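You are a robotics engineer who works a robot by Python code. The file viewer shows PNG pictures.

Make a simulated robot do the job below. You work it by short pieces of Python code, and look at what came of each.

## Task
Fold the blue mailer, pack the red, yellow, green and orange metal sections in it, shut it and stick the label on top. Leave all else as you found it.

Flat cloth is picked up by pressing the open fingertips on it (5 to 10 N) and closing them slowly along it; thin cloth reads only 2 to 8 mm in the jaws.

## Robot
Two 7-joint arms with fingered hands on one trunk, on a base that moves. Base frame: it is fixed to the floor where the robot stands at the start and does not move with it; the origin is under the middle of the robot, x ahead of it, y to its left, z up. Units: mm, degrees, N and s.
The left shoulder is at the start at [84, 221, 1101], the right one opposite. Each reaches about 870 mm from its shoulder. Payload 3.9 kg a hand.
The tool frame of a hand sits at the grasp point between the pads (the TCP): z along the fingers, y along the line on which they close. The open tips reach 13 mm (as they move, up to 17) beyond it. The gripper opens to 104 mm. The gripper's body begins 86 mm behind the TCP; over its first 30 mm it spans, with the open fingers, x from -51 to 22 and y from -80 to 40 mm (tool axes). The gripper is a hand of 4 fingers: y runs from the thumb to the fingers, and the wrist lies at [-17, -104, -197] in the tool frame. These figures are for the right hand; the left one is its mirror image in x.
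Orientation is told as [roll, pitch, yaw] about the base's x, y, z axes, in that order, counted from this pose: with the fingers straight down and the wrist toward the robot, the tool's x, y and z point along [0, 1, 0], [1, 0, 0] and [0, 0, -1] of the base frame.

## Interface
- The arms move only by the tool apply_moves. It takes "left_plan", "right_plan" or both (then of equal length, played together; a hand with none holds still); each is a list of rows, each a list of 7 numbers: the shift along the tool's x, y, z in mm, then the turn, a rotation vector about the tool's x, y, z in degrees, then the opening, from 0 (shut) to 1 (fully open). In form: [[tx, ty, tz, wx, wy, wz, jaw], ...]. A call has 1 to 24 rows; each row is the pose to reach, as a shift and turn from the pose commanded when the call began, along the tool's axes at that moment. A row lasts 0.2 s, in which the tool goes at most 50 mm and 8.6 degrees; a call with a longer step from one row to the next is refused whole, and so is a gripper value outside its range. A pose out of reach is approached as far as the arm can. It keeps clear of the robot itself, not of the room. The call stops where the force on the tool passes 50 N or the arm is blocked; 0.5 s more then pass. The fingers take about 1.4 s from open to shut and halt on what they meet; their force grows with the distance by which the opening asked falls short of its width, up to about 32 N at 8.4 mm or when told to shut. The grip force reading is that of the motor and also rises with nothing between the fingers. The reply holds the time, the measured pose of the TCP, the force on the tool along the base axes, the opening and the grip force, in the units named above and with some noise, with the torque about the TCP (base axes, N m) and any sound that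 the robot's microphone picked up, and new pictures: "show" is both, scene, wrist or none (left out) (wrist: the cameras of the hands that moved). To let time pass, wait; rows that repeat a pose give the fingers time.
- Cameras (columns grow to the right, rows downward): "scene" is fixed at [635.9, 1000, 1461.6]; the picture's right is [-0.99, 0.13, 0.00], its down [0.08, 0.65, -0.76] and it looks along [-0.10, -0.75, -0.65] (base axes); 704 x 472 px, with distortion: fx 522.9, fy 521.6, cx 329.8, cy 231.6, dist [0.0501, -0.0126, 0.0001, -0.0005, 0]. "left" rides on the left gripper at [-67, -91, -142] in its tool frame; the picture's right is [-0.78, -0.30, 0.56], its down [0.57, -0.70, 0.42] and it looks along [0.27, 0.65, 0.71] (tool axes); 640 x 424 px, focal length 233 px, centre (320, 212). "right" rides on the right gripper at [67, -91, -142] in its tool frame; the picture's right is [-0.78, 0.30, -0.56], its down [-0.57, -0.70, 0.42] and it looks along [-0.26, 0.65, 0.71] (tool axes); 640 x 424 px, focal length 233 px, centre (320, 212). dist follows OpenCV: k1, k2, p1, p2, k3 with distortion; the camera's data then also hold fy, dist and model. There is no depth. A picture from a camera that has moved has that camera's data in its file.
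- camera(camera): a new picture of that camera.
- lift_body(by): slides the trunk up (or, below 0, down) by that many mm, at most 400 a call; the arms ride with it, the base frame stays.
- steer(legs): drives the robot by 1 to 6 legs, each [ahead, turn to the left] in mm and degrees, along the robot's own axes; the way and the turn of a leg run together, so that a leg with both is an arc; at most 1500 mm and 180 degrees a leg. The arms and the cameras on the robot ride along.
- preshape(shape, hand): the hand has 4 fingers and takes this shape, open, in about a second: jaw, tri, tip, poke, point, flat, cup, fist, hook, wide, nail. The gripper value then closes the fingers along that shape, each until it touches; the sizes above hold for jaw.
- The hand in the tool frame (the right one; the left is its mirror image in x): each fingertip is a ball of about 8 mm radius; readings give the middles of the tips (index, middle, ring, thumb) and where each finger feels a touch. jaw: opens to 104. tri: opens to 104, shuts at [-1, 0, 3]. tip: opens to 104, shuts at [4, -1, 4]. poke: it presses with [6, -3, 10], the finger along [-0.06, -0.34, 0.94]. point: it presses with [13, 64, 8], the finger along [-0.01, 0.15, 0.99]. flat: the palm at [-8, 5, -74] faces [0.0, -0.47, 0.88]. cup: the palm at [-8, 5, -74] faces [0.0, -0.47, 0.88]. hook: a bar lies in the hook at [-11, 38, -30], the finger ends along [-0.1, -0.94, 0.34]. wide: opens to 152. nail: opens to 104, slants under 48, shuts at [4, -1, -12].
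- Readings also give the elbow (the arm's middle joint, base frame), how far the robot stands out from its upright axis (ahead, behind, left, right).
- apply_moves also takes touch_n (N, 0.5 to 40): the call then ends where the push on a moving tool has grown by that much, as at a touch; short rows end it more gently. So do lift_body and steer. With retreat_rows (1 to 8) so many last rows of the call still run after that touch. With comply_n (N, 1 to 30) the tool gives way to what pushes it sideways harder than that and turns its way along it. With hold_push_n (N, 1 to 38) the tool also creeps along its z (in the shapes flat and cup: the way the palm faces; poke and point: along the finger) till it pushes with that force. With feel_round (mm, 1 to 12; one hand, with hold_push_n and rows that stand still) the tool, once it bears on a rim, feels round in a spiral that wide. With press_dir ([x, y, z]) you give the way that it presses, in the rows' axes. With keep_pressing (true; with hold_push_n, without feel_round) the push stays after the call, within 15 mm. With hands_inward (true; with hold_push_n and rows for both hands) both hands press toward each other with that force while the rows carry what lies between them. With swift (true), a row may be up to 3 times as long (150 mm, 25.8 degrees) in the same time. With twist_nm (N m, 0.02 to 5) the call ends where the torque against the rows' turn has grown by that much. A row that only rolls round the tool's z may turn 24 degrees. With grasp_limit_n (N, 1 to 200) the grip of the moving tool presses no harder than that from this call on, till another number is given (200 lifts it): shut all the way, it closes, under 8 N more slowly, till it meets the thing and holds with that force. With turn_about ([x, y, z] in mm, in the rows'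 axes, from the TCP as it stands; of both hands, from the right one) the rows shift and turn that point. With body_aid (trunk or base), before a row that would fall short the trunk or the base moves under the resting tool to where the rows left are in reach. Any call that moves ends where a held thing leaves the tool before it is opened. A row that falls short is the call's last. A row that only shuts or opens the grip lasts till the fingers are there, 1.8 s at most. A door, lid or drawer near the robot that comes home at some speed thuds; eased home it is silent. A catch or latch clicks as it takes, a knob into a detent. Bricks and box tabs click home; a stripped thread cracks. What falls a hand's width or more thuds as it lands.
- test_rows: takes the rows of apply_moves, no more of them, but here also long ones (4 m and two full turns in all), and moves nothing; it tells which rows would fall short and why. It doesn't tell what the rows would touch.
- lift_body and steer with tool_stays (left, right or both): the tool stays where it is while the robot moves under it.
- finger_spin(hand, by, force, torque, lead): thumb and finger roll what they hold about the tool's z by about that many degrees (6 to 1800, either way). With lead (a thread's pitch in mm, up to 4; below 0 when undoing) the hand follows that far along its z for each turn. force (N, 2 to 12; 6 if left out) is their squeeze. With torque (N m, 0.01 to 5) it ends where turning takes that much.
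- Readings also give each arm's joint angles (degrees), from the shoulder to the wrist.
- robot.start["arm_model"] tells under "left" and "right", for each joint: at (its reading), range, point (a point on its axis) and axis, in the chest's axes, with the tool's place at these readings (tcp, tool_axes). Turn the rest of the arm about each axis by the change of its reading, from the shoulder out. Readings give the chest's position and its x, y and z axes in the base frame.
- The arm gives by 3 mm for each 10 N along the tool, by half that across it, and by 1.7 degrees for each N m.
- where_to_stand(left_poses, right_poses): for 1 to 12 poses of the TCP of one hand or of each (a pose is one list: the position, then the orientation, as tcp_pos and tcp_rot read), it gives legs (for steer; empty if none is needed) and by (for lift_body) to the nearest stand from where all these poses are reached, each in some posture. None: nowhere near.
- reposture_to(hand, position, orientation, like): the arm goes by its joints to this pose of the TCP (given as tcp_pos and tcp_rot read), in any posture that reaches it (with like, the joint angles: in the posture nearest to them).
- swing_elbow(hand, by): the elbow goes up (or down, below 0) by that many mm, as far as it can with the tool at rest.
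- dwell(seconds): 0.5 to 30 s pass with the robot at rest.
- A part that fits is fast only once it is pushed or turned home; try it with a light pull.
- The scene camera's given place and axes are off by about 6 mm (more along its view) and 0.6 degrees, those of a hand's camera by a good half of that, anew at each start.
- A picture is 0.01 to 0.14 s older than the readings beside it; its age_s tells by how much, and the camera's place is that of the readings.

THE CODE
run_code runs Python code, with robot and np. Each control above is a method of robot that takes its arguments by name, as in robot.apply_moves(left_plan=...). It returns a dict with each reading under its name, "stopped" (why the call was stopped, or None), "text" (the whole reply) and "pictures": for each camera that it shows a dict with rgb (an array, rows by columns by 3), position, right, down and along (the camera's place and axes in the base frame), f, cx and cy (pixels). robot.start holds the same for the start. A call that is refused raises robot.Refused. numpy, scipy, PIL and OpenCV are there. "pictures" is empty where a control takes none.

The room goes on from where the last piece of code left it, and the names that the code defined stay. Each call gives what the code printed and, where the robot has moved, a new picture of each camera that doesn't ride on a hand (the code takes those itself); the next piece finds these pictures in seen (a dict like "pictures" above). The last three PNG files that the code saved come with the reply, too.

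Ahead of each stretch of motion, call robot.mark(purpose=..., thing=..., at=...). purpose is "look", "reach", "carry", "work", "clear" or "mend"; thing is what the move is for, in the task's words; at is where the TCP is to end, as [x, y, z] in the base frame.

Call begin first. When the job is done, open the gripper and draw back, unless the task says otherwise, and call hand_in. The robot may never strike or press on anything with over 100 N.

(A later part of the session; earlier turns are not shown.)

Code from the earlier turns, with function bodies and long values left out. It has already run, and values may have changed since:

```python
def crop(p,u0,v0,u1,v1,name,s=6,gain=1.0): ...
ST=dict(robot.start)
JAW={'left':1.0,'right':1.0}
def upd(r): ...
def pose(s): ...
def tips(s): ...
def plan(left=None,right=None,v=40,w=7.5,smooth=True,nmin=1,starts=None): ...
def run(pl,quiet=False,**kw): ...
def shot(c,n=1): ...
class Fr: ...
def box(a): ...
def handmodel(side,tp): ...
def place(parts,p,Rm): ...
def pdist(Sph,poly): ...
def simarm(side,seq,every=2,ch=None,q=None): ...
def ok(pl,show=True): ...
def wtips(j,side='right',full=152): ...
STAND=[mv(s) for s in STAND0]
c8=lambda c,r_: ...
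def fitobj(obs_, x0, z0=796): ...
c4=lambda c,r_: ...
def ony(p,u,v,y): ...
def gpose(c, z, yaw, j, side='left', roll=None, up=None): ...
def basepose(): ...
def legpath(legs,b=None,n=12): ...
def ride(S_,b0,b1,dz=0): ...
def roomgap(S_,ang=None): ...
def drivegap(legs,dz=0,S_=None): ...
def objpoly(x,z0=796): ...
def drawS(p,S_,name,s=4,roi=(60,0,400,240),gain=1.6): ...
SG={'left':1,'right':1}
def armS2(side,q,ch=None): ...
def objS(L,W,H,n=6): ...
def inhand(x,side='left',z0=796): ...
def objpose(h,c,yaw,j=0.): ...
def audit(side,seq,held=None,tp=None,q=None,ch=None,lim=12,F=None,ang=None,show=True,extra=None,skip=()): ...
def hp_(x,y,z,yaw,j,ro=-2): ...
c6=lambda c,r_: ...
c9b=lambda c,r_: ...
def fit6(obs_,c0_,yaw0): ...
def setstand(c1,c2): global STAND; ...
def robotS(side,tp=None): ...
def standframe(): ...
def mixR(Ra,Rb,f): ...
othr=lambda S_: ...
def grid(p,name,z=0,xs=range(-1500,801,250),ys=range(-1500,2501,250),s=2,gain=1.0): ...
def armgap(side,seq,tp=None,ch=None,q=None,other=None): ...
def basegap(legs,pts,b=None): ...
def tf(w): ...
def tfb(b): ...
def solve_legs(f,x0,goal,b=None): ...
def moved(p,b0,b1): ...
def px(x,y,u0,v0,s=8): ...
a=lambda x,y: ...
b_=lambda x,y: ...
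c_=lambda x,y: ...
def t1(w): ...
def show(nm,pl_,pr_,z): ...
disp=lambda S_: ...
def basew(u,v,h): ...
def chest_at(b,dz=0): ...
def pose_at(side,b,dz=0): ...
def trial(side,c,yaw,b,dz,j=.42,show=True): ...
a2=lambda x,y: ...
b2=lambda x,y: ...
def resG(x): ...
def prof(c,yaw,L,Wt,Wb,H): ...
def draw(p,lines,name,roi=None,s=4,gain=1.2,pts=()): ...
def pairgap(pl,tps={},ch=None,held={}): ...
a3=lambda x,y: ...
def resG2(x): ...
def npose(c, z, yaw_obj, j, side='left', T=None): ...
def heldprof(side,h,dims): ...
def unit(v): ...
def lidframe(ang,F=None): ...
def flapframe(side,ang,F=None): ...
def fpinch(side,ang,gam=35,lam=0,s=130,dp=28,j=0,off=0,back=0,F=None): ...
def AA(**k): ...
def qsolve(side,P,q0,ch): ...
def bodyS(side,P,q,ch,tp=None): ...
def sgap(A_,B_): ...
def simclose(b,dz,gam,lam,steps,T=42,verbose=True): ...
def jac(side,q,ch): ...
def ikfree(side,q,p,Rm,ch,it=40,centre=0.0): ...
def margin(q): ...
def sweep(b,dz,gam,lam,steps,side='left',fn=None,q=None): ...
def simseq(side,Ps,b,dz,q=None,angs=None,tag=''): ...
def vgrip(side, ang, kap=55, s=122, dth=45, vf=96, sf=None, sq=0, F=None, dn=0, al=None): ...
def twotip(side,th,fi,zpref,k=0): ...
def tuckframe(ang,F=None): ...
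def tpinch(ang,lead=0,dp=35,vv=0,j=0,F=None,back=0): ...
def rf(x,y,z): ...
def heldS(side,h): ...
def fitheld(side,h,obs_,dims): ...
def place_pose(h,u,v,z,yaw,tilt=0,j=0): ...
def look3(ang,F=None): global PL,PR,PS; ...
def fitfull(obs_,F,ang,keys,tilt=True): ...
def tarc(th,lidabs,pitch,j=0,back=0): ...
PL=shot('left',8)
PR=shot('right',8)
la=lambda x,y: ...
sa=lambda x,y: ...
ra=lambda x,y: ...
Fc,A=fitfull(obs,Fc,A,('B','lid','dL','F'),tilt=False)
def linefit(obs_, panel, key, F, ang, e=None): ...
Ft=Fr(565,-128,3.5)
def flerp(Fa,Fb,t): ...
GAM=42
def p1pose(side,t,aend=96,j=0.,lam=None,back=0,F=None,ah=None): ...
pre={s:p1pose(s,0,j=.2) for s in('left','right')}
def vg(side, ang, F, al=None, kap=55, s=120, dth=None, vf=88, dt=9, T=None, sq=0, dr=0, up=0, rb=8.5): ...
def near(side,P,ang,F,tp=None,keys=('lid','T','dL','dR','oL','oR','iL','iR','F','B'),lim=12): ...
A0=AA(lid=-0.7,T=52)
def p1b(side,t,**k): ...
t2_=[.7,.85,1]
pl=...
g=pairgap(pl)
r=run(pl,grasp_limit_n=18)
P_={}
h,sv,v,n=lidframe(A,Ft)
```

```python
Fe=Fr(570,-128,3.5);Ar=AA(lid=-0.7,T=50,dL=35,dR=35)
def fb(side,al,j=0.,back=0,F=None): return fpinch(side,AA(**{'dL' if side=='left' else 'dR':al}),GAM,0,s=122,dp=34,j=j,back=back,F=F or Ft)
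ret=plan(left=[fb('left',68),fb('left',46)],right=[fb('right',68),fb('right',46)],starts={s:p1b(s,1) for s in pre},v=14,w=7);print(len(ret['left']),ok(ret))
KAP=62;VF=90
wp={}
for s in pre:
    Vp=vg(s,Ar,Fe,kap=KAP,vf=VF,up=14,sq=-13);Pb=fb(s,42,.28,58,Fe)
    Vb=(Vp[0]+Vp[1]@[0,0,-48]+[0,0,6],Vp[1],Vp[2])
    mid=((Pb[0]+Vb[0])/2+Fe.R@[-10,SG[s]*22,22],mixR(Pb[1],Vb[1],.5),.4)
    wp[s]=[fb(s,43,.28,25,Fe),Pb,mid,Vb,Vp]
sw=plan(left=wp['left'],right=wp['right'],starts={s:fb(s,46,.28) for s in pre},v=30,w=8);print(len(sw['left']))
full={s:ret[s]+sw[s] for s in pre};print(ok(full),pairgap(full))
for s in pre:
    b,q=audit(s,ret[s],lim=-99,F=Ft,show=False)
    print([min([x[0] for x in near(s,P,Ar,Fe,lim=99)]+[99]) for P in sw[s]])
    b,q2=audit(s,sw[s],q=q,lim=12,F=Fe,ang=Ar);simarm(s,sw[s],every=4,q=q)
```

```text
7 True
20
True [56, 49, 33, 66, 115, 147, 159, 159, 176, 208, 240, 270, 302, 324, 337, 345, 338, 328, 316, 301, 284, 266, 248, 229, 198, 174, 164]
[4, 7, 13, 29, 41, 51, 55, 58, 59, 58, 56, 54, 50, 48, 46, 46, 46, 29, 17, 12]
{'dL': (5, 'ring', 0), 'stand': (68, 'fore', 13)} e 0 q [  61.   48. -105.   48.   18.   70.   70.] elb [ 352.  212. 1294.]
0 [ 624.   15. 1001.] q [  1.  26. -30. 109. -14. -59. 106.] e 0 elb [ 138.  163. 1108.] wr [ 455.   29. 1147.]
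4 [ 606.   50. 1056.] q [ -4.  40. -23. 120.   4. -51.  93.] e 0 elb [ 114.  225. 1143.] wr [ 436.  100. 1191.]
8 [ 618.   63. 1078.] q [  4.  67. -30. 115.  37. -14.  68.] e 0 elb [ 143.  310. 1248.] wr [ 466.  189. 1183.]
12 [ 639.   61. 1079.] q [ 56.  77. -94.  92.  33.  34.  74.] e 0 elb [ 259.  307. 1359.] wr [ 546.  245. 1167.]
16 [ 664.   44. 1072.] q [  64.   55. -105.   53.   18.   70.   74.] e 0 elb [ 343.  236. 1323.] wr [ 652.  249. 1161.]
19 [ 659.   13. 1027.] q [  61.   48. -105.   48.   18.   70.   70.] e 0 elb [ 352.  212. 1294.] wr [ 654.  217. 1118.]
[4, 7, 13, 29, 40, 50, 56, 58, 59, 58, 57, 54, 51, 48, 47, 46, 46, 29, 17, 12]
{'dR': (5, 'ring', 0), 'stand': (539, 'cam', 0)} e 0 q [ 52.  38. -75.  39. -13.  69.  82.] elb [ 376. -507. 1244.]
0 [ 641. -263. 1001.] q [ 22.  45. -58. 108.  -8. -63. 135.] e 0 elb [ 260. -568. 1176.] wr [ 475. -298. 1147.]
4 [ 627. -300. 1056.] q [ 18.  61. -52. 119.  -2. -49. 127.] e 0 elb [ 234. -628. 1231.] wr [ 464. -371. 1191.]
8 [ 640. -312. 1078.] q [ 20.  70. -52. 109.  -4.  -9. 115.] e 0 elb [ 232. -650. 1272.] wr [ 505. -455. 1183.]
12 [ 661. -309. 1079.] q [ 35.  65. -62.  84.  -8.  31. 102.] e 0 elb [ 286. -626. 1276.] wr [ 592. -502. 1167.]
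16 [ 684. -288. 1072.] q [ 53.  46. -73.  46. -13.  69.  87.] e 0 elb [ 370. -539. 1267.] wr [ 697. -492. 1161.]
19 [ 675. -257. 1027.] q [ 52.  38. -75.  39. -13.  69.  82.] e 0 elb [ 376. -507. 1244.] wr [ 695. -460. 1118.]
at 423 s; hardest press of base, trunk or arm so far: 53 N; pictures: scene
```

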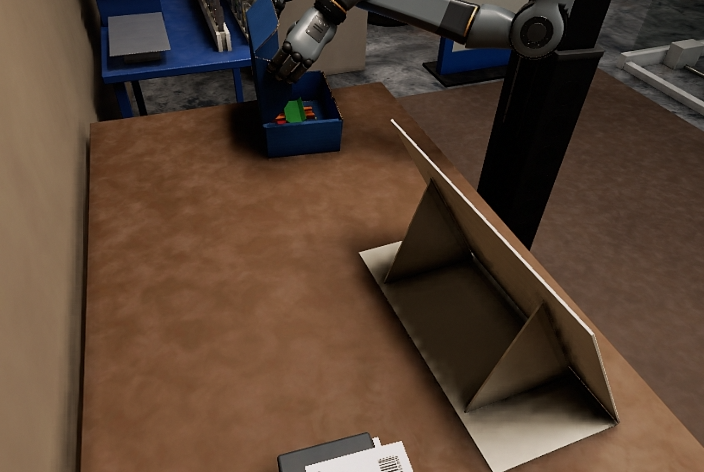

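```python
def fb(side,al,j=0.,back=0,F=None,lam=0): return fpinch(side,AA(**{'dL' if side=='left' else 'dR':al}),GAM,lam,s=122,dp=34,j=j,back=back,F=F or Ft)
ret=plan(left=[fb('left',66,lam=8),fb('left',46)],right=[fb('right',66,lam=8),fb('right',46)],starts={s:p1b(s,1) for s in pre},v=14,w=7)
for s in pre:
    Vp=vg(s,Ar,Fe,kap=KAP,vf=VF,up=14,sq=-13);Pb=fb(s,42,.28,55,Fe)
    Vb=(Vp[0]+Vp[1]@[0,0,-24]+[0,0,12],Vp[1],Vp[2])
    mid=((Pb[0]+Vb[0])/2+Fe.R@[-5,SG[s]*12,14],mixR(Pb[1],Vb[1],.5),.4)
    wp[s]=[fb(s,43,.28,25,Fe),Pb,mid,Vb,Vp]
sw=plan(left=wp['left'],right=wp['right'],starts={s:fb(s,46,.28) for s in pre},v=30,w=8)
full={s:ret[s]+sw[s] for s in pre};print(len(sw['left']),ok(full),min(pairgap(full)))
def closing(s,F,Ar,betas=(10,25,40,57)):
    out=[(vg(s,dict(Ar,dL=a_,dR=a_),F,kap=KAP,vf=VF),dict(Ar,dL=a_,dR=a_)) for a_ in(35,65,97)]
    for be in betas:
        an=dict(Ar,dL=97,dR=97,lid=be+90-Ar['B']);out.append((vg(s,an,F,kap=KAP,vf=VF),an))
    return out
for s in pre:
    b,q=audit(s,ret[s],lim=-99,F=Ft,show=False)
    print([min([x[0] for x in near(s,P,Ar,Fe,lim=99)]+[99]) for P in sw[s]])
    b,q2=audit(s,sw[s],q=q,lim=0,F=Fe,ang=Ar)
    for qq in(q2,q2+np.array([0,0,0,0,180 if q2[4]<0 or s=='left' and False else -180,-2*q2[5],-180])):
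        Fs=Fc;Fc=Fe;C_=closing(s,Fe,Ar);simseq(s,[c[0] for c in C_],basepose(),0,q=qq.copy(),angs=None);Fc=Fs;break
    allp=plan(**{s:[c[0] for c in C_]},starts={s:sw[s][-1]},v=25)
    full[s]=full[s]+allp[s][1:]
print(len(full['left']),len(full['right']));print(ok({'left':full['left']}),ok({'right':full['right']}))
```

```text
20 True 56
[4, 7, 13, 26, 33, 39, 45, 45, 43, 41, 38, 34, 30, 27, 25, 26, 27, 26, 15, 12]
{'stand': (73, 'fore', 14)} e 0 q [  62.   48. -106.   48.   19.   70.   70.] elb [ 353.  212. 1295.]
   l 0 j0.52 [63, 50, -107, 54, 18, 65, 72] m39 e0 elb [349, 222, 1305] stand 100 table 192 cart 522 
   l 1 j0.45 [57, 54, -102, 62, 27, 59, 76] m44 e0 elb [329, 239, 1292] stand 77 table 193 cart 522 
   l 2 j0.37 [47, 54, -92, 70, 39, 55, 69] m54 e0 elb [302, 249, 1263] stand 80 table 170 cart 522 
   l 3 j0.37 [41, 56, -88, 75, 38, 59, 51] m56 e0 elb [277, 262, 1251] stand 82 table 154 cart 527 
   l 4 j0.37 [34, 55, -85, 75, 35, 66, 35] m49 e0 elb [257, 262, 1232] stand 85 table 125 cart 527 
   l 5 j0.37 [30, 51, -84, 69, 31, 75, 20] m40 e0 elb [246, 250, 1206] stand 85 table 86 cart 522 
   l 6 j0.37 [27, 42, -86, 54, 27, 88, 5] m26 e0 elb [245, 214, 1171] stand 83 table 34 cart 513 
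[4, 7, 13, 26, 33, 38, 44, 45, 43, 41, 38, 34, 31, 28, 26, 26, 27, 26, 15, 12]
{'stand': (539, 'cam', 0)} e 0 q [ 52.  38. -75.  39. -13.  69.  82.] elb [ 376. -507. 1244.]
   r 0 j0.52 [51, 41, -75, 45, -14, 65, 87] m43 e0 elb [371, -521, 1248] stand 568 table 192 cart 113 
   r 1 j0.45 [43, 43, -70, 54, -8, 57, 93] m51 e0 elb [344, -539, 1226] stand 568 table 193 cart 103 
   r 2 j0.37 [32, 40, -60, 61, 1, 50, 88] m58 e0 elb [306, -542, 1188] stand 568 table 193 cart 112 
   r 3 j0.37 [24, 40, -54, 67, -1, 53, 72] m62 e0 elb [273, -550, 1169] stand 557 table 175 cart 106 
   r 4 j0.37 [18, 38, -51, 67, -3, 60, 55] m55 e0 elb [245, -546, 1151] stand 548 table 147 cart 103 
   r 5 j0.37 [15, 34, -50, 61, -6, 70, 38] m44 e0 elb [232, -531, 1136] stand 541 table 117 cart 107 
   r 6 j0.37 [17, 27, -52, 46, -8, 85, 19] m29 e0 elb [240, -497, 1123] stand 536 table 70 cart 95 
42 42
True True
at 423 s; hardest press of base, trunk or arm so far: 53 N; pictures: scene
```

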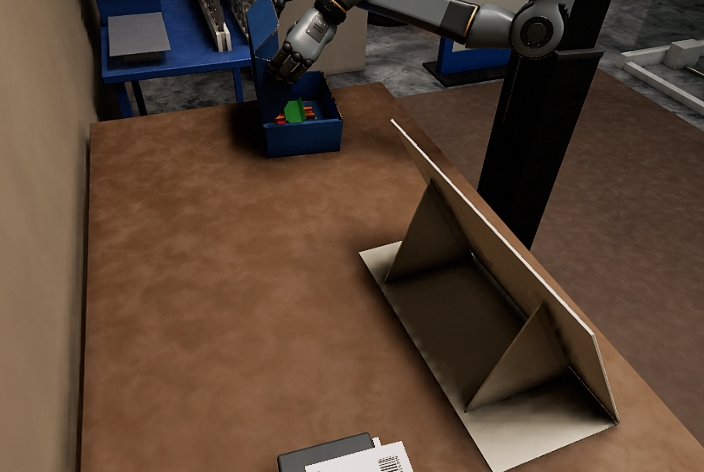

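```python
def sgap_now(side): S_=robotS(side);return round(float(min(pdist(S_,P_).min() for P_ in STAND)))
r=run(ret,quiet=True);assert not r['stopped'];print(r['left_ft_force'],r['right_ft_force'])
robot.mark(purpose='reach',thing='lid of the blue mailer',at=wp['right'][-1][0].round().tolist())
r=upd(robot.apply_moves(left_plan=[[0,0,0,0,0,0,.28]],right_plan=[[0,0,0,0,0,0,.28]]));JAW['left']=JAW['right']=.28;assert not r['stopped']
print(r['left_grip_width'],r['right_grip_width'],r.get('left_touch'),r.get('right_touch'));assert min(r['left_grip_width'],r['right_grip_width'])>30
r=run({s:sw[s][:11] for s in sw});assert not r['stopped'];print('stand',sgap_now('left'))
b,q=audit('left',sw['left'][10:],lim=0,F=Fe,ang=Ar);assert b['stand'][0]>50
r=run({s:sw[s][10:] for s in sw});print('stand',sgap_now('left'))
look3(Ar,Fe)
```

```text
[0.6, -2.5, 2.9] [-0.8, 2.9, -0.8]
41.9 41.6 None None
t 429.0 stopped: None
  left [629.3, 45.8, 1062.1] [-40.6, -19.6, -5.3] F [0.0, 1.3, 0.2] M [0.0, 0.02, 0.0] w 61.0 gf 0.1 elb [199.6, 317.5, 1295.4] q [24.4, 74.2, -57.2, 105.7, 40.2, 5.8, 65.9]
  right [651.4, -295.3, 1062.4] [41.0, -19.4, 12.2] F [0.0, 1.0, 0.4] M [0.01, 0.01, 0.0] w 60.1 gf 0.1 elb [254.6, -631.8, 1255.2] q [24.8, 64.3, -55.4, 96.8, -7.2, 7.4, 108.2]
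  * left joints allow a turn about the tool's z of : [360.0, -160.0]
  * right joints allow a turn about the tool's z of : [190.0, -360.0]
  * hardest press of base, trunk or arm so far : 53 N
  * stops so far : 1
stand 110
{'stand': (70, 'fore', 4)} e 0 q [  60.   47. -102.   47.   16.   69.   71.] elb [ 350.  214. 1289.]
t 431.5 stopped: None
  left [658.9, 12.2, 1023.3] [-22.1, -32.9, -62.0] F [0.1, -0.4, -0.7] M [0.01, -0.04, 0.01] w 90.5 gf 0.1 elb [348.1, 211.8, 1280.2] q [58.2, 46.8, -99.4, 45.4, 13.1, 69.4, 71.3]
  right [676.4, -258.9, 1025.2] [22.4, -32.9, 69.1] F [0.1, 0.2, -0.4] M [-0.01, -0.01, 0.0] w 90.4 gf 0.0 elb [378.9, -501.2, 1237.5] q [50.9, 36.4, -72.2, 36.4, -15.1, 70.7, 82.0]
  * left joints allow a turn about the tool's z of : [10.0, -100.0]
  * right joints allow a turn about the tool's z of : [100.0, -10.0]
  * hardest press of base, trunk or arm so far : 53 N
  * stops so far : 1
stand 92
at 432 s; hardest press of base, trunk or arm so far: 53 N; pictures: scene, l.png, r.png, s.png
```

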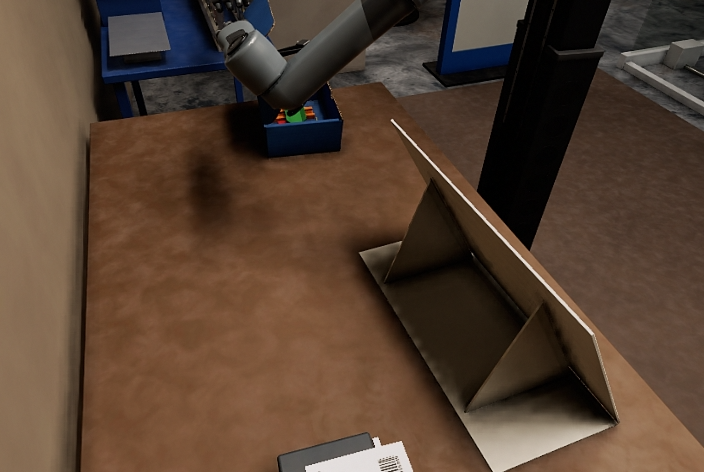

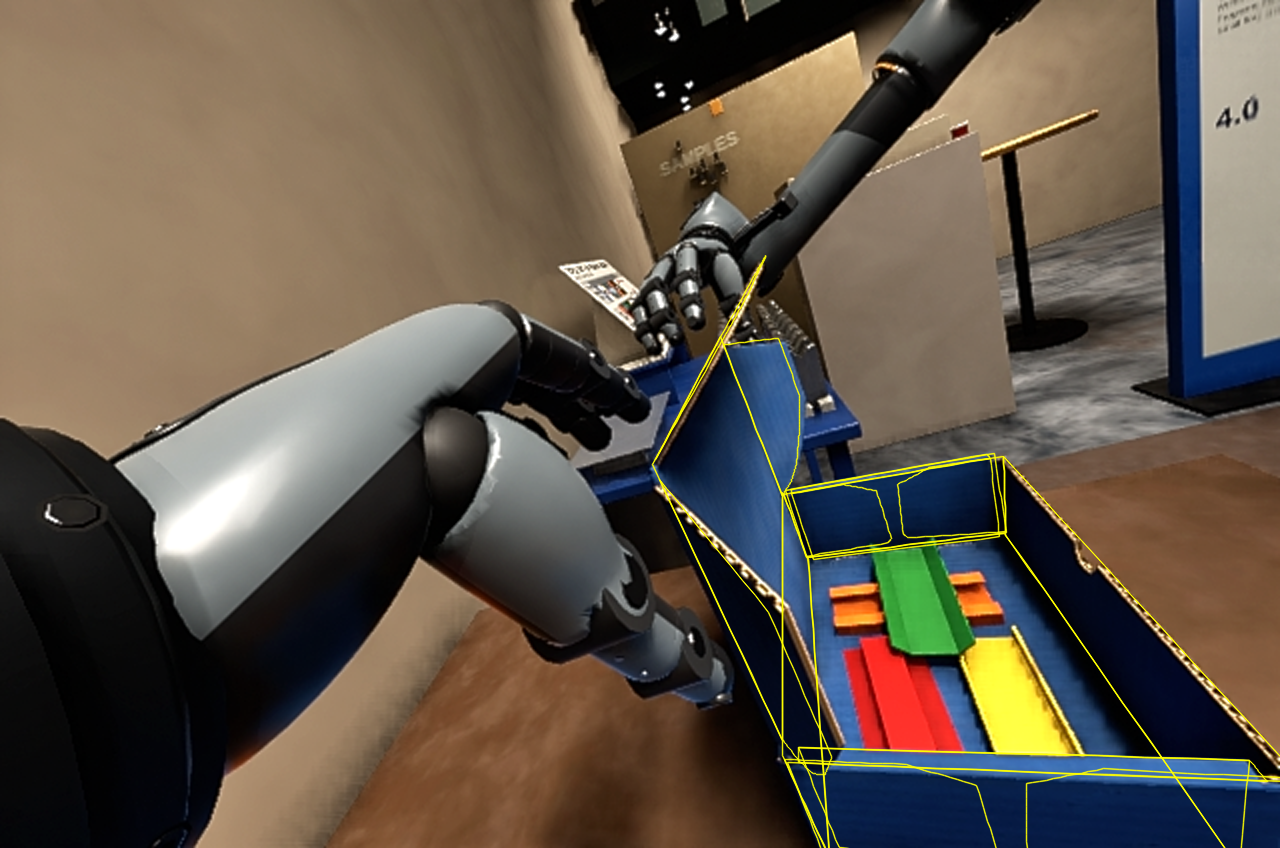

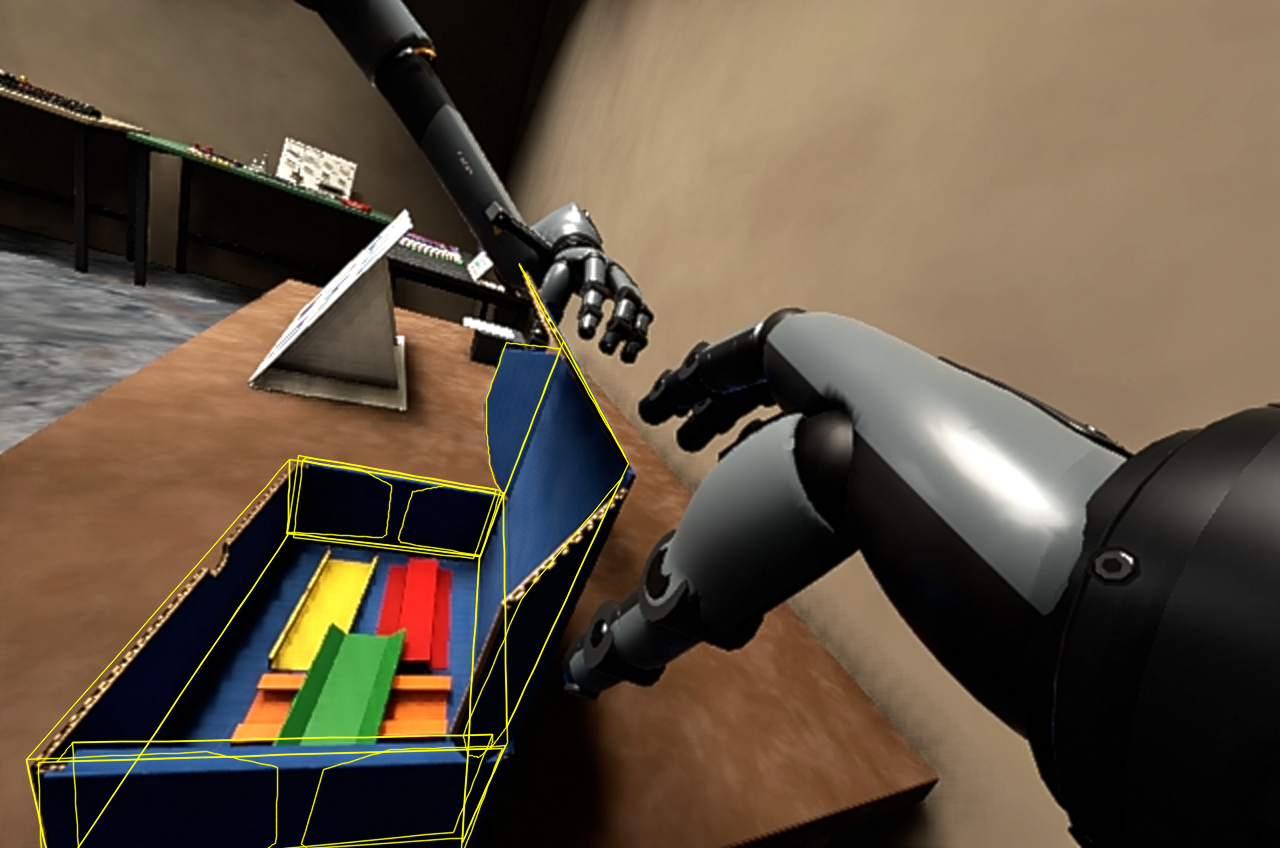

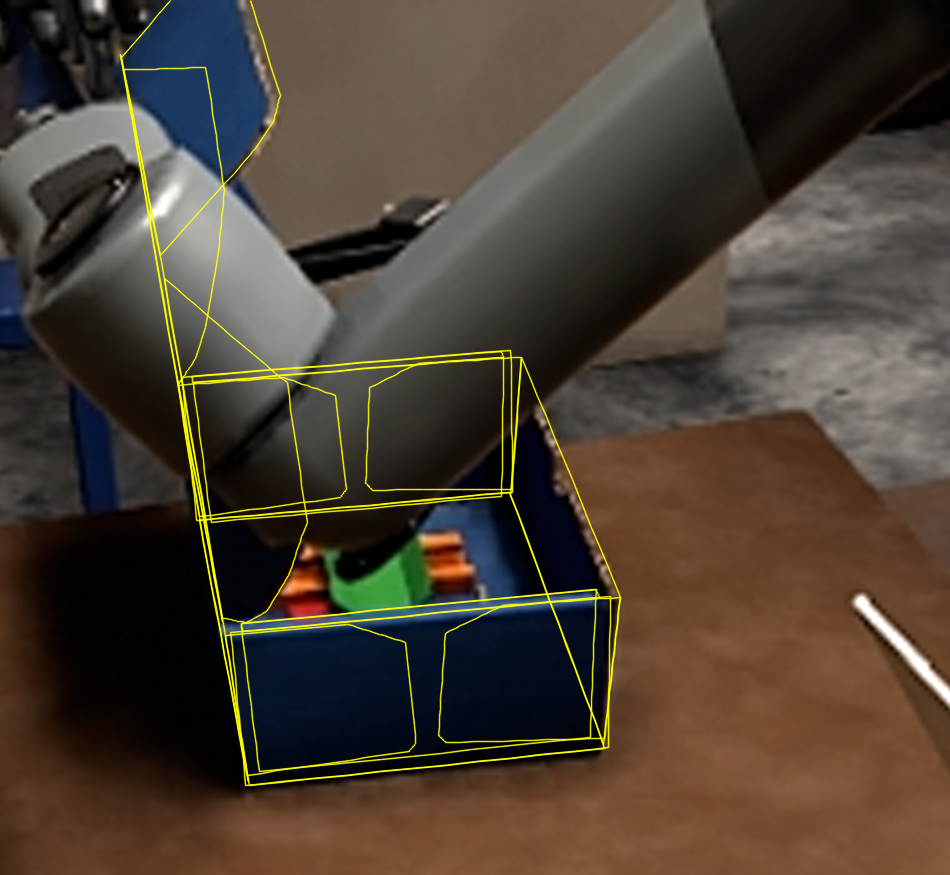

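```python
Fc=Fr(571,-128,3.5);A=AA(lid=-0.7,T=50,dL=38,dR=38)
def V(s,al,be=None,**k):
    an=AA(dL=al,dR=al)
    if be is not None: an['lid']=be+90-A['B']
    return vg(s,an,Fc,kap=KAP,vf=VF,**k)
W={s:[V(s,38,up=2,sq=-2),V(s,50,up=-1.5,sq=.5),V(s,72,up=-2,sq=1.5),V(s,97,up=-2,sq=2)] for s in pre}
pl=plan(left=W['left'],right=W['right'],v=9,w=5);print(len(pl['left']),[round(P[2],2) for P in pl['left']])
b,q=audit('left',pl['left'],lim=-99);assert ok(pl) and b['stand'][0]>50
robot.mark(purpose='work',thing='lid and dust flaps of the blue mailer',at=W['right'][-1][0].round().tolist())
r=run(pl,grasp_limit_n=30);print('stand',sgap_now('left'))
def lidco(s,ang=None):
    h,sv,v,n=lidframe(ang or A);M=np.c_[sv,v,n];p,Rm=pose(s)
    print(s,'tips',((tips(s)-h)@M).round(1).tolist(),'touch',[None if t is None else ((np.array(t)@Rm.T+p-h)@M).round(1).tolist() for t in (r.get(s+'_touch') or [])])
for s in pre: lidco(s)
look3(AA(dL=97,dR=97,T=55))
```

```text
12 [0.6, 0.58, 0.54, 0.51, 0.48, 0.46, 0.44, 0.42, 0.4, 0.38, 0.36, 0.35]
{'stand': (60, 'fore', 8)} e 0 q [ 42.  53. -84.  69.  32.  54.  72.] elb [ 290.  251. 1246.]
t 434.2 stopped: None
  left [639.3, -16.9, 1021.5] [-55.4, -36.6, -20.2] F [-0.3, 0.6, 0.9] M [0.05, 0.0, -0.09] w 48.7 gf 0.0 elb [290.0, 246.1, 1246.7] q [41.8, 52.6, -83.9, 67.5, 31.3, 54.0, 72.7]
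  right [653.5, -231.0, 1021.8] [55.6, -37.0, 27.1] F [0.1, -2.7, -0.9] M [-0.08, 0.02, 0.09] w 57.4 gf 15.8 elb [302.6, -534.5, 1178.8] q [30.5, 38.5, -56.8, 59.3, -2.5, 50.8, 88.8]
  * left_touch : [None, None, None, [-4.2, -37.6, 12.2]]
  * right_touch : [None, None, None, [0.6, -34.2, 9.3]]
  * left joints allow a turn about the tool's z of : [30.0, -190.0]
  * right joints allow a turn about the tool's z of : [100.0, -30.0]
  * hardest press of base, trunk or arm so far : 53 N
  * stops so far : 1
stand 77
left tips [[170.7, 89.1, -3.9], [157.4, 96.3, 11.5], [146.7, 105.5, 28.3], [122.6, 115.0, -42.9]] touch [None, None, None, [117.8, 106.6, -48.7]]
right tips [[171.6, -90.2, -2.8], [158.6, -96.7, 13.9], [147.3, -107.4, 29.2], [117.7, -118.0, -44.9]] touch [None, None, None, [119.3, -110.3, -42.6]]
at 435 s; hardest press of base, trunk or arm so far: 53 N; pictures: scene, l.png, r.png, s.png
```

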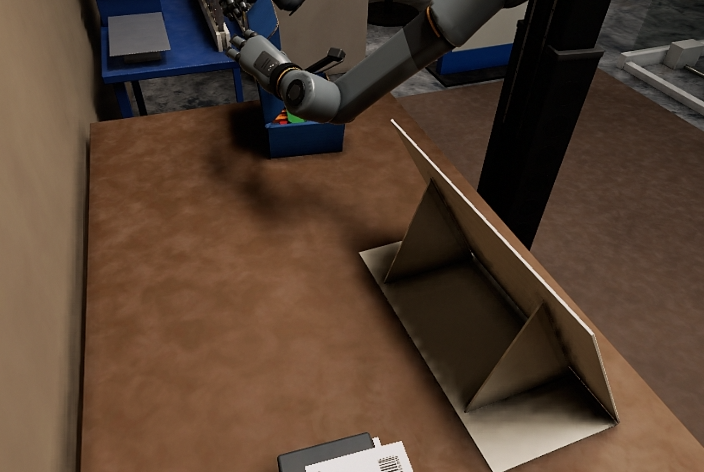

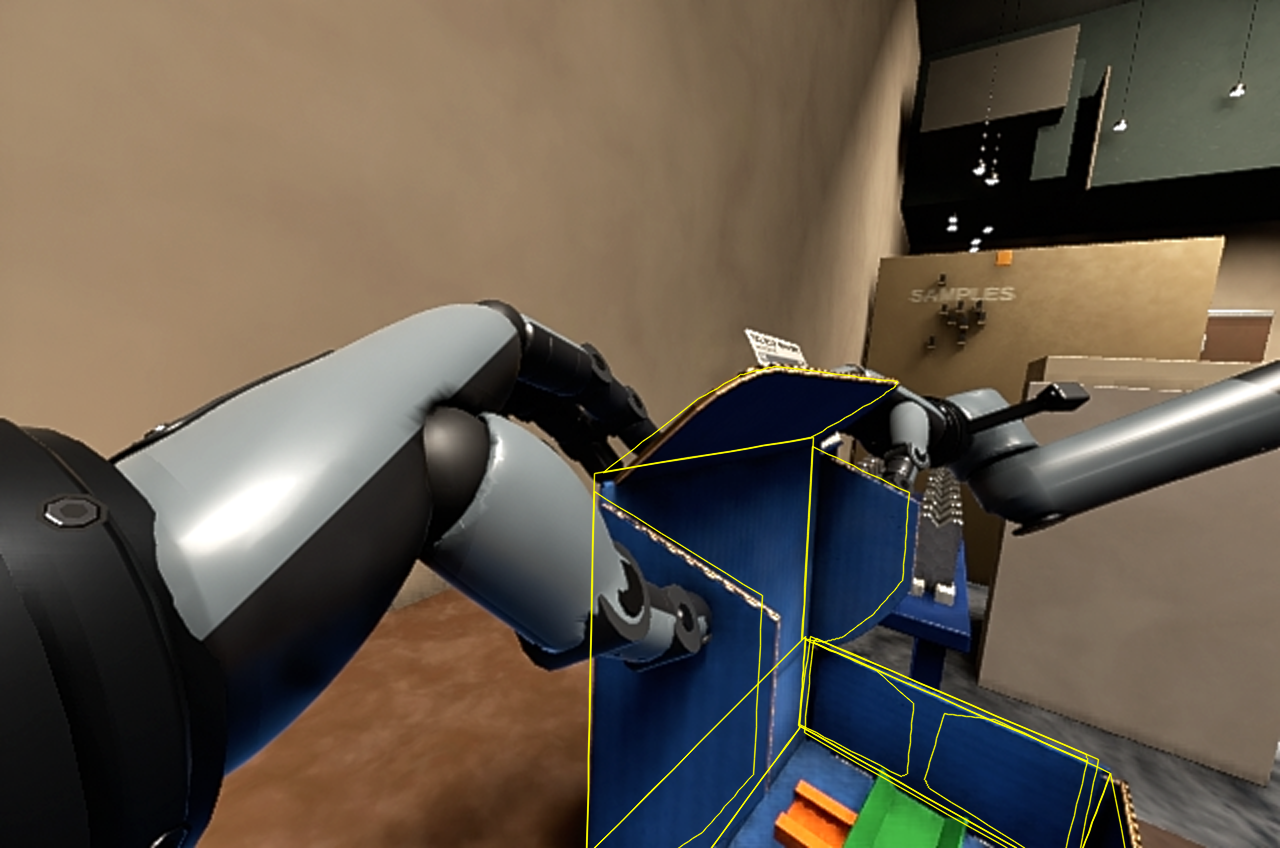

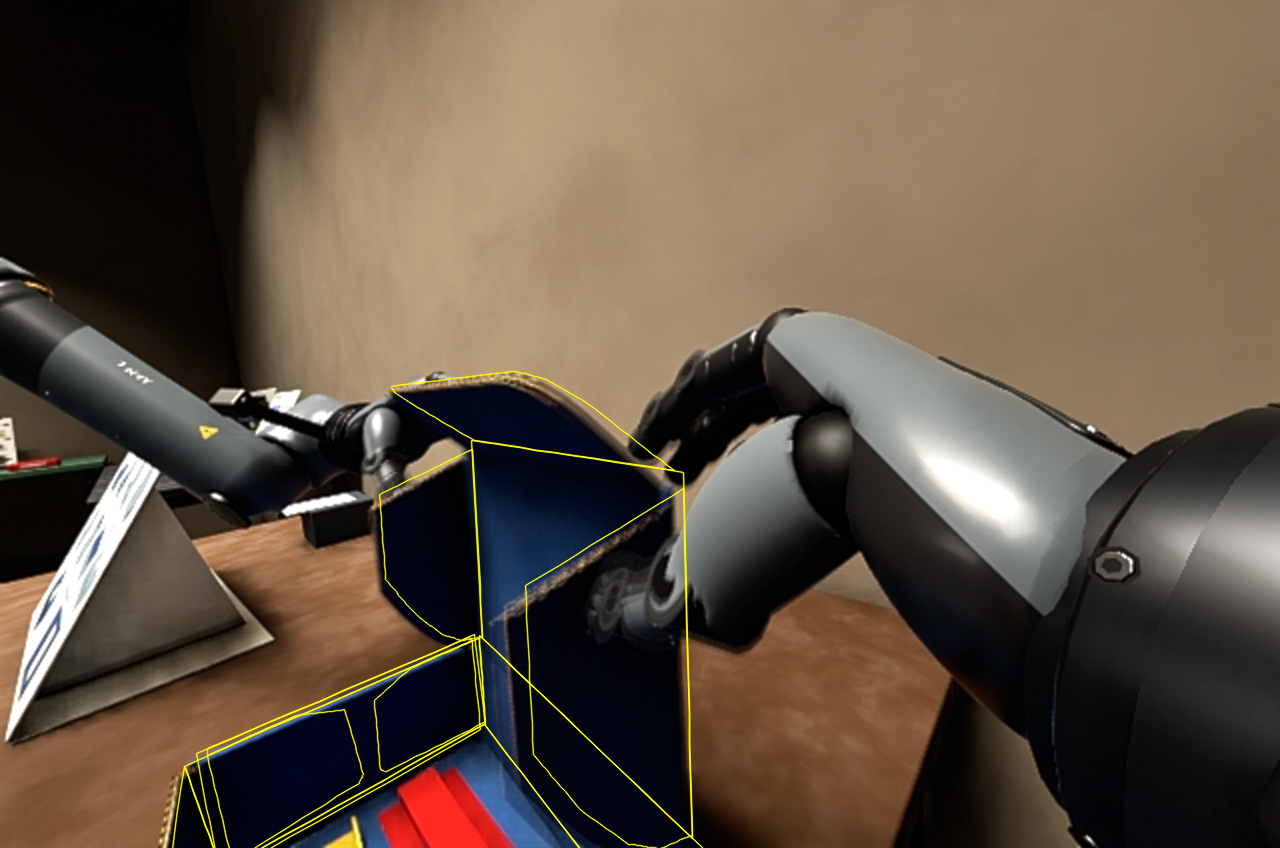

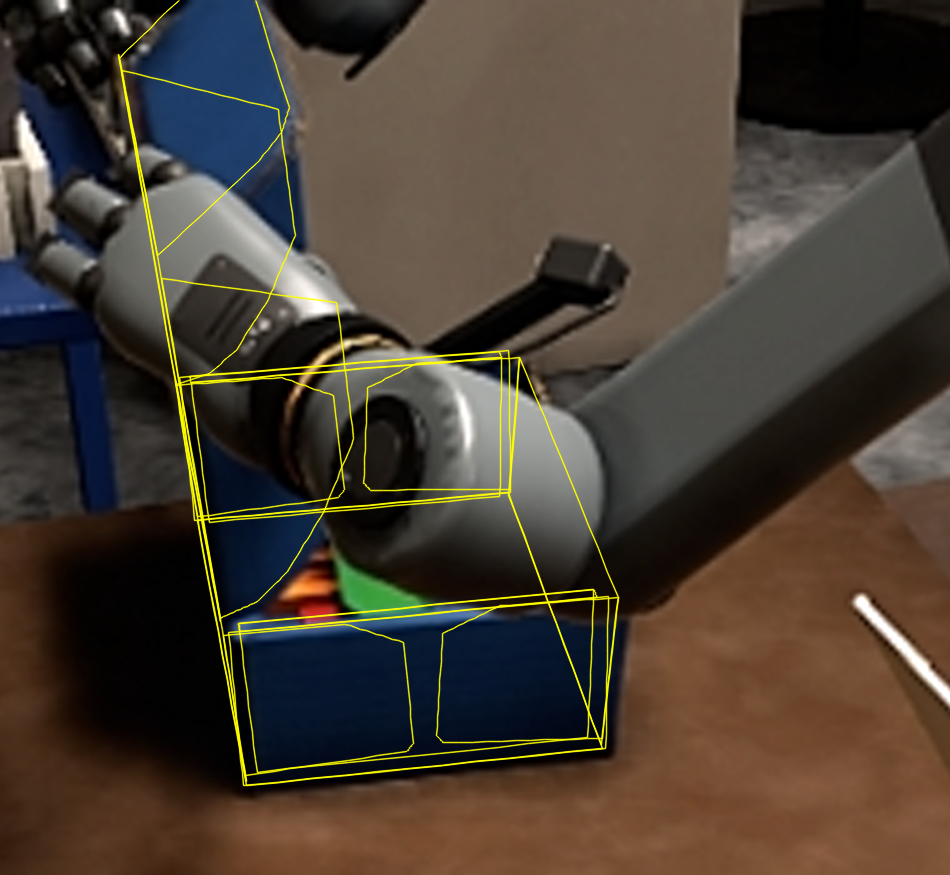

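```python
PL=shot('left',8);PR=shot('right',8);PS=shot('scene',8)
crop(PL,280,170,600,424,'a.png',s=4,gain=2.0);crop(PR,60,170,380,424,'c.png',s=4,gain=2.4);crop(PS,250,100,360,170,'b.png',s=8,gain=2.0)
c=robot.camera(camera='right');print([k for k in c.keys()][:40])
```

```text
['stopped', 'text', 'taken', 'pictures']
at 435 s; hardest press of base, trunk or arm so far: 53 N; pictures: a.png, c.png, b.png
```

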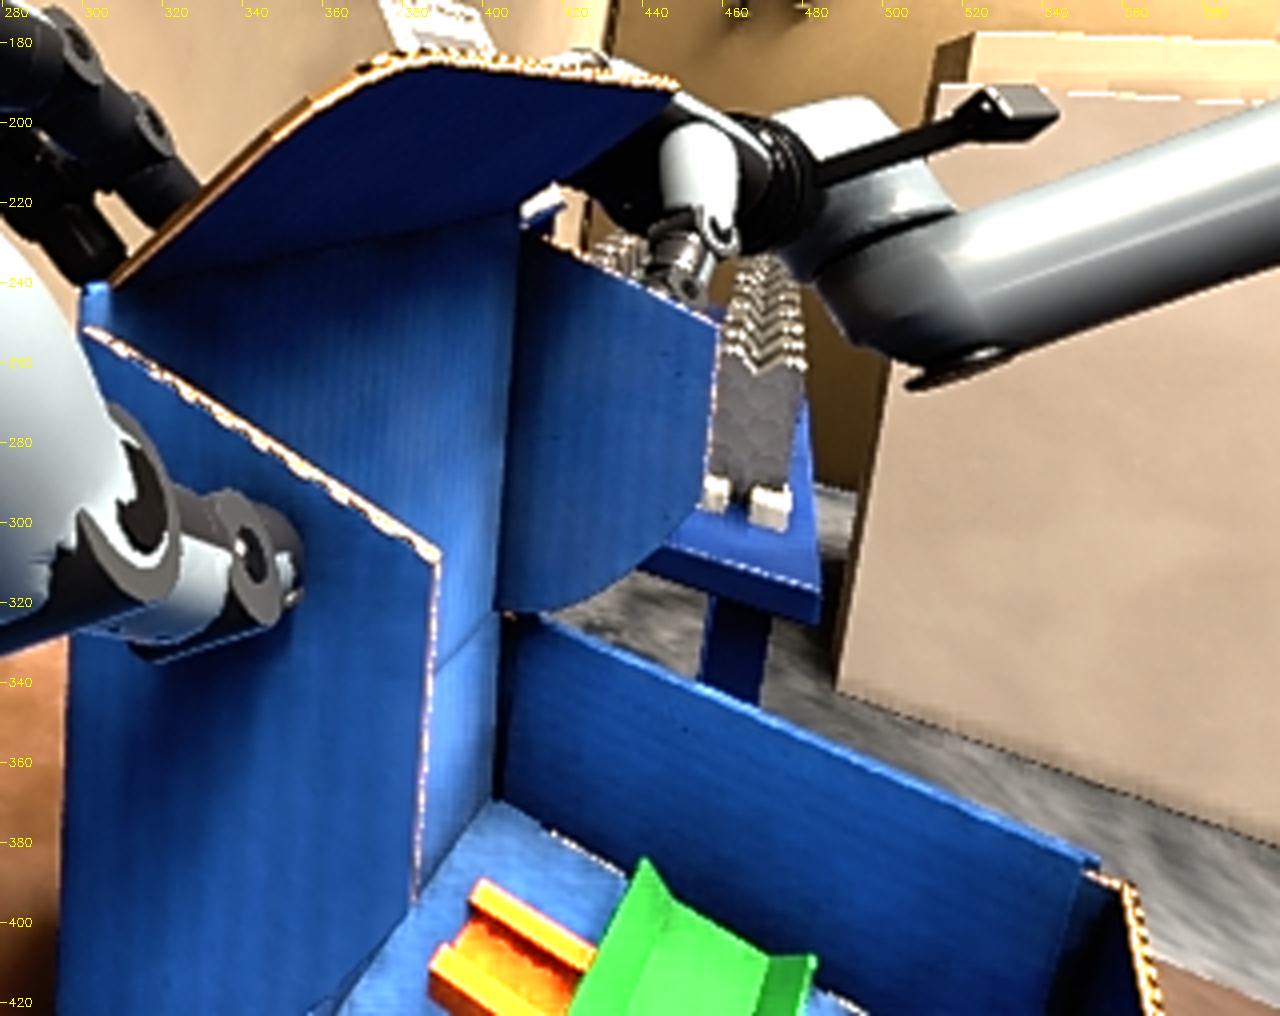

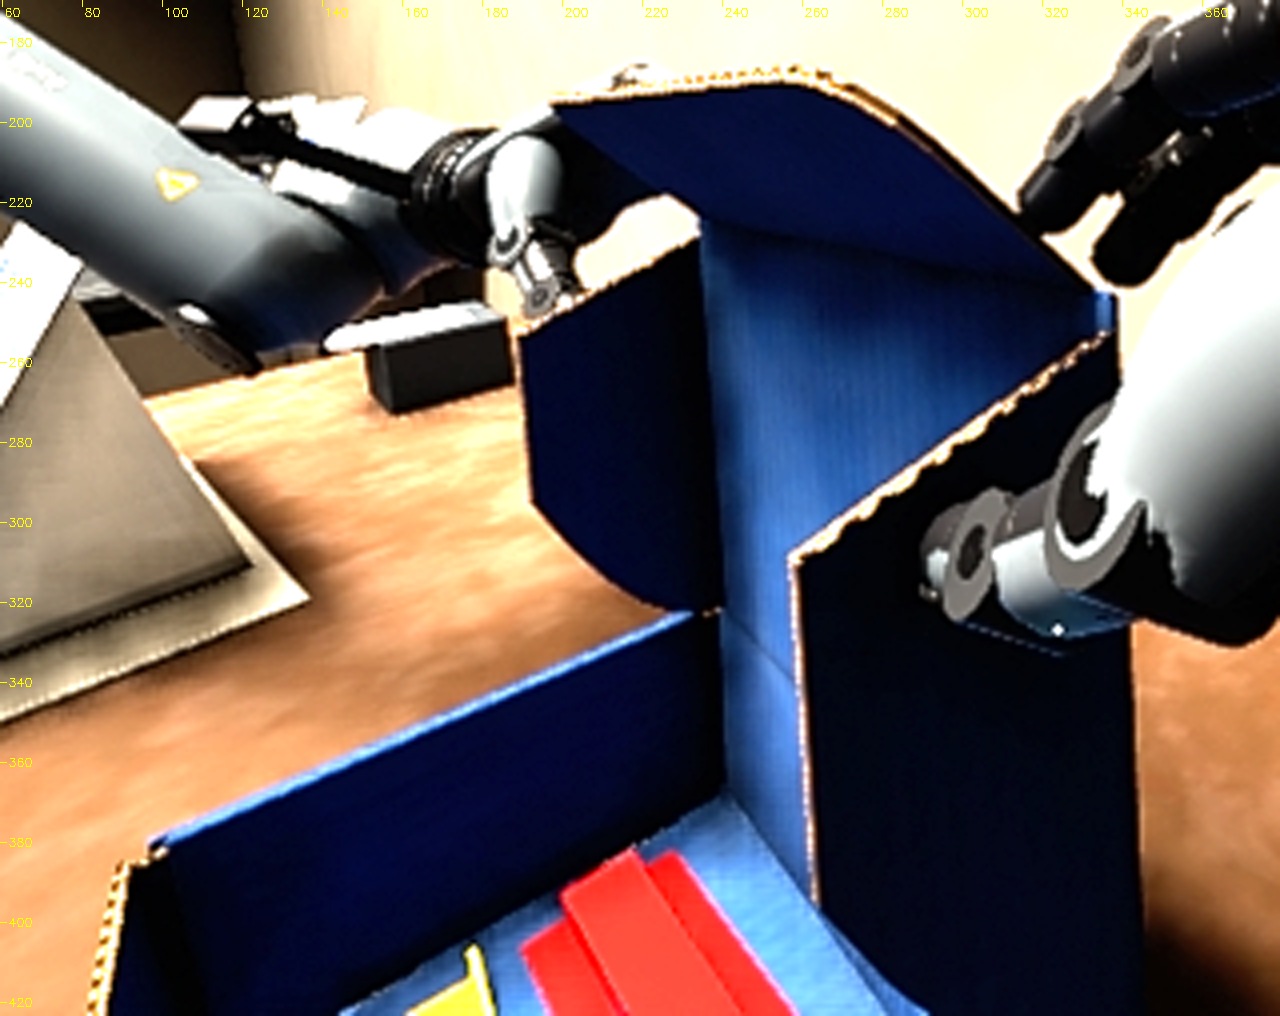

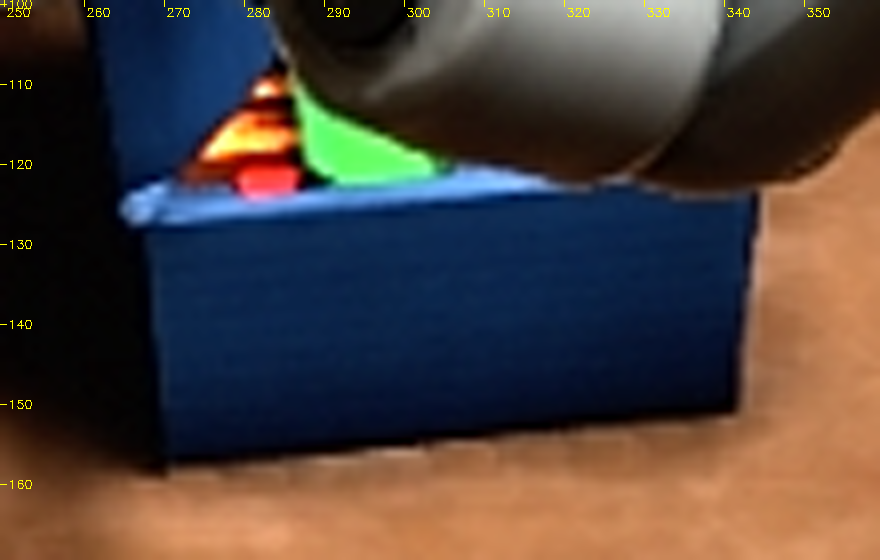

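```python
import inspect
obs=[(PL,('lid',2),*px(88,288,280,170,4)),(PL,('dL',5),*px(438,555,280,170,4)),(PL,('dL',4),*px(414,902,280,170,4)),(PL,('dR',5),*px(720,325,280,170,4)),(PL,('dR',4),*px(704,506,280,170,4)),(PL,('lid',0),*px(497,610,280,170,4)),(PL,(80,-116.2,1.5),*px(494,800,280,170,4)),
(PR,('lid',1),*px(1112,295,60,170,4)),(PR,('dR',5),*px(792,556,60,170,4)),(PR,('dR',4),*px(818,905,60,170,4)),(PR,('dL',5),*px(520,335,60,170,4)),(PR,('dL',4),*px(531,502,60,170,4)),(PR,(80,116.2,1.5),*px(724,792,60,170,4)),
(PS,(-83,126,-1.5),*px(738,412,250,100,8)),(PS,(83,126,-1.5),*px(168,464,250,100,8))]
F2,A2=fitfull(obs,Fc,AA(dL=98,dR=98),['B','lid','dL','dR'],tilt=False)
look3(A2,F2)
for s in('left','right'): lidco(s,A2)
```

```text
frame [ 563.2 -128.4    2.8] pitch,roll [-0.  0.] {'B': 79.9, 'lid': 10.2, 'dL': 98.1, 'dR': 91.6}
[[2.7, -2.5], [0.0, -0.4], [-4.2, -1.1], [2.3, -0.2], [-0.3, -2.7], [-3.5, -2.2], [1.7, -1.3], [-3.7, -3.6], [-1.7, 0.5], [1.7, -0.8], [-3.5, -1.6], [-0.2, -1.1], [-1.7, -0.9], [1.9, -1.0], [0.6, -0.4]]
left tips [[171.7, 89.1, -2.6], [157.5, 96.3, 11.9], [145.7, 105.5, 28.0], [126.3, 115.0, -44.6]] touch [None, None, None, [121.8, 106.6, -50.8]]
right tips [[172.5, -90.2, -1.5], [158.5, -96.7, 14.4], [146.2, -107.4, 28.9], [121.5, -118.0, -47.0]] touch [None, None, None, [122.9, -110.3, -44.5]]
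at 435 s; hardest press of base, trunk or arm so far: 53 N; pictures: l.png, r.png, s.png
```

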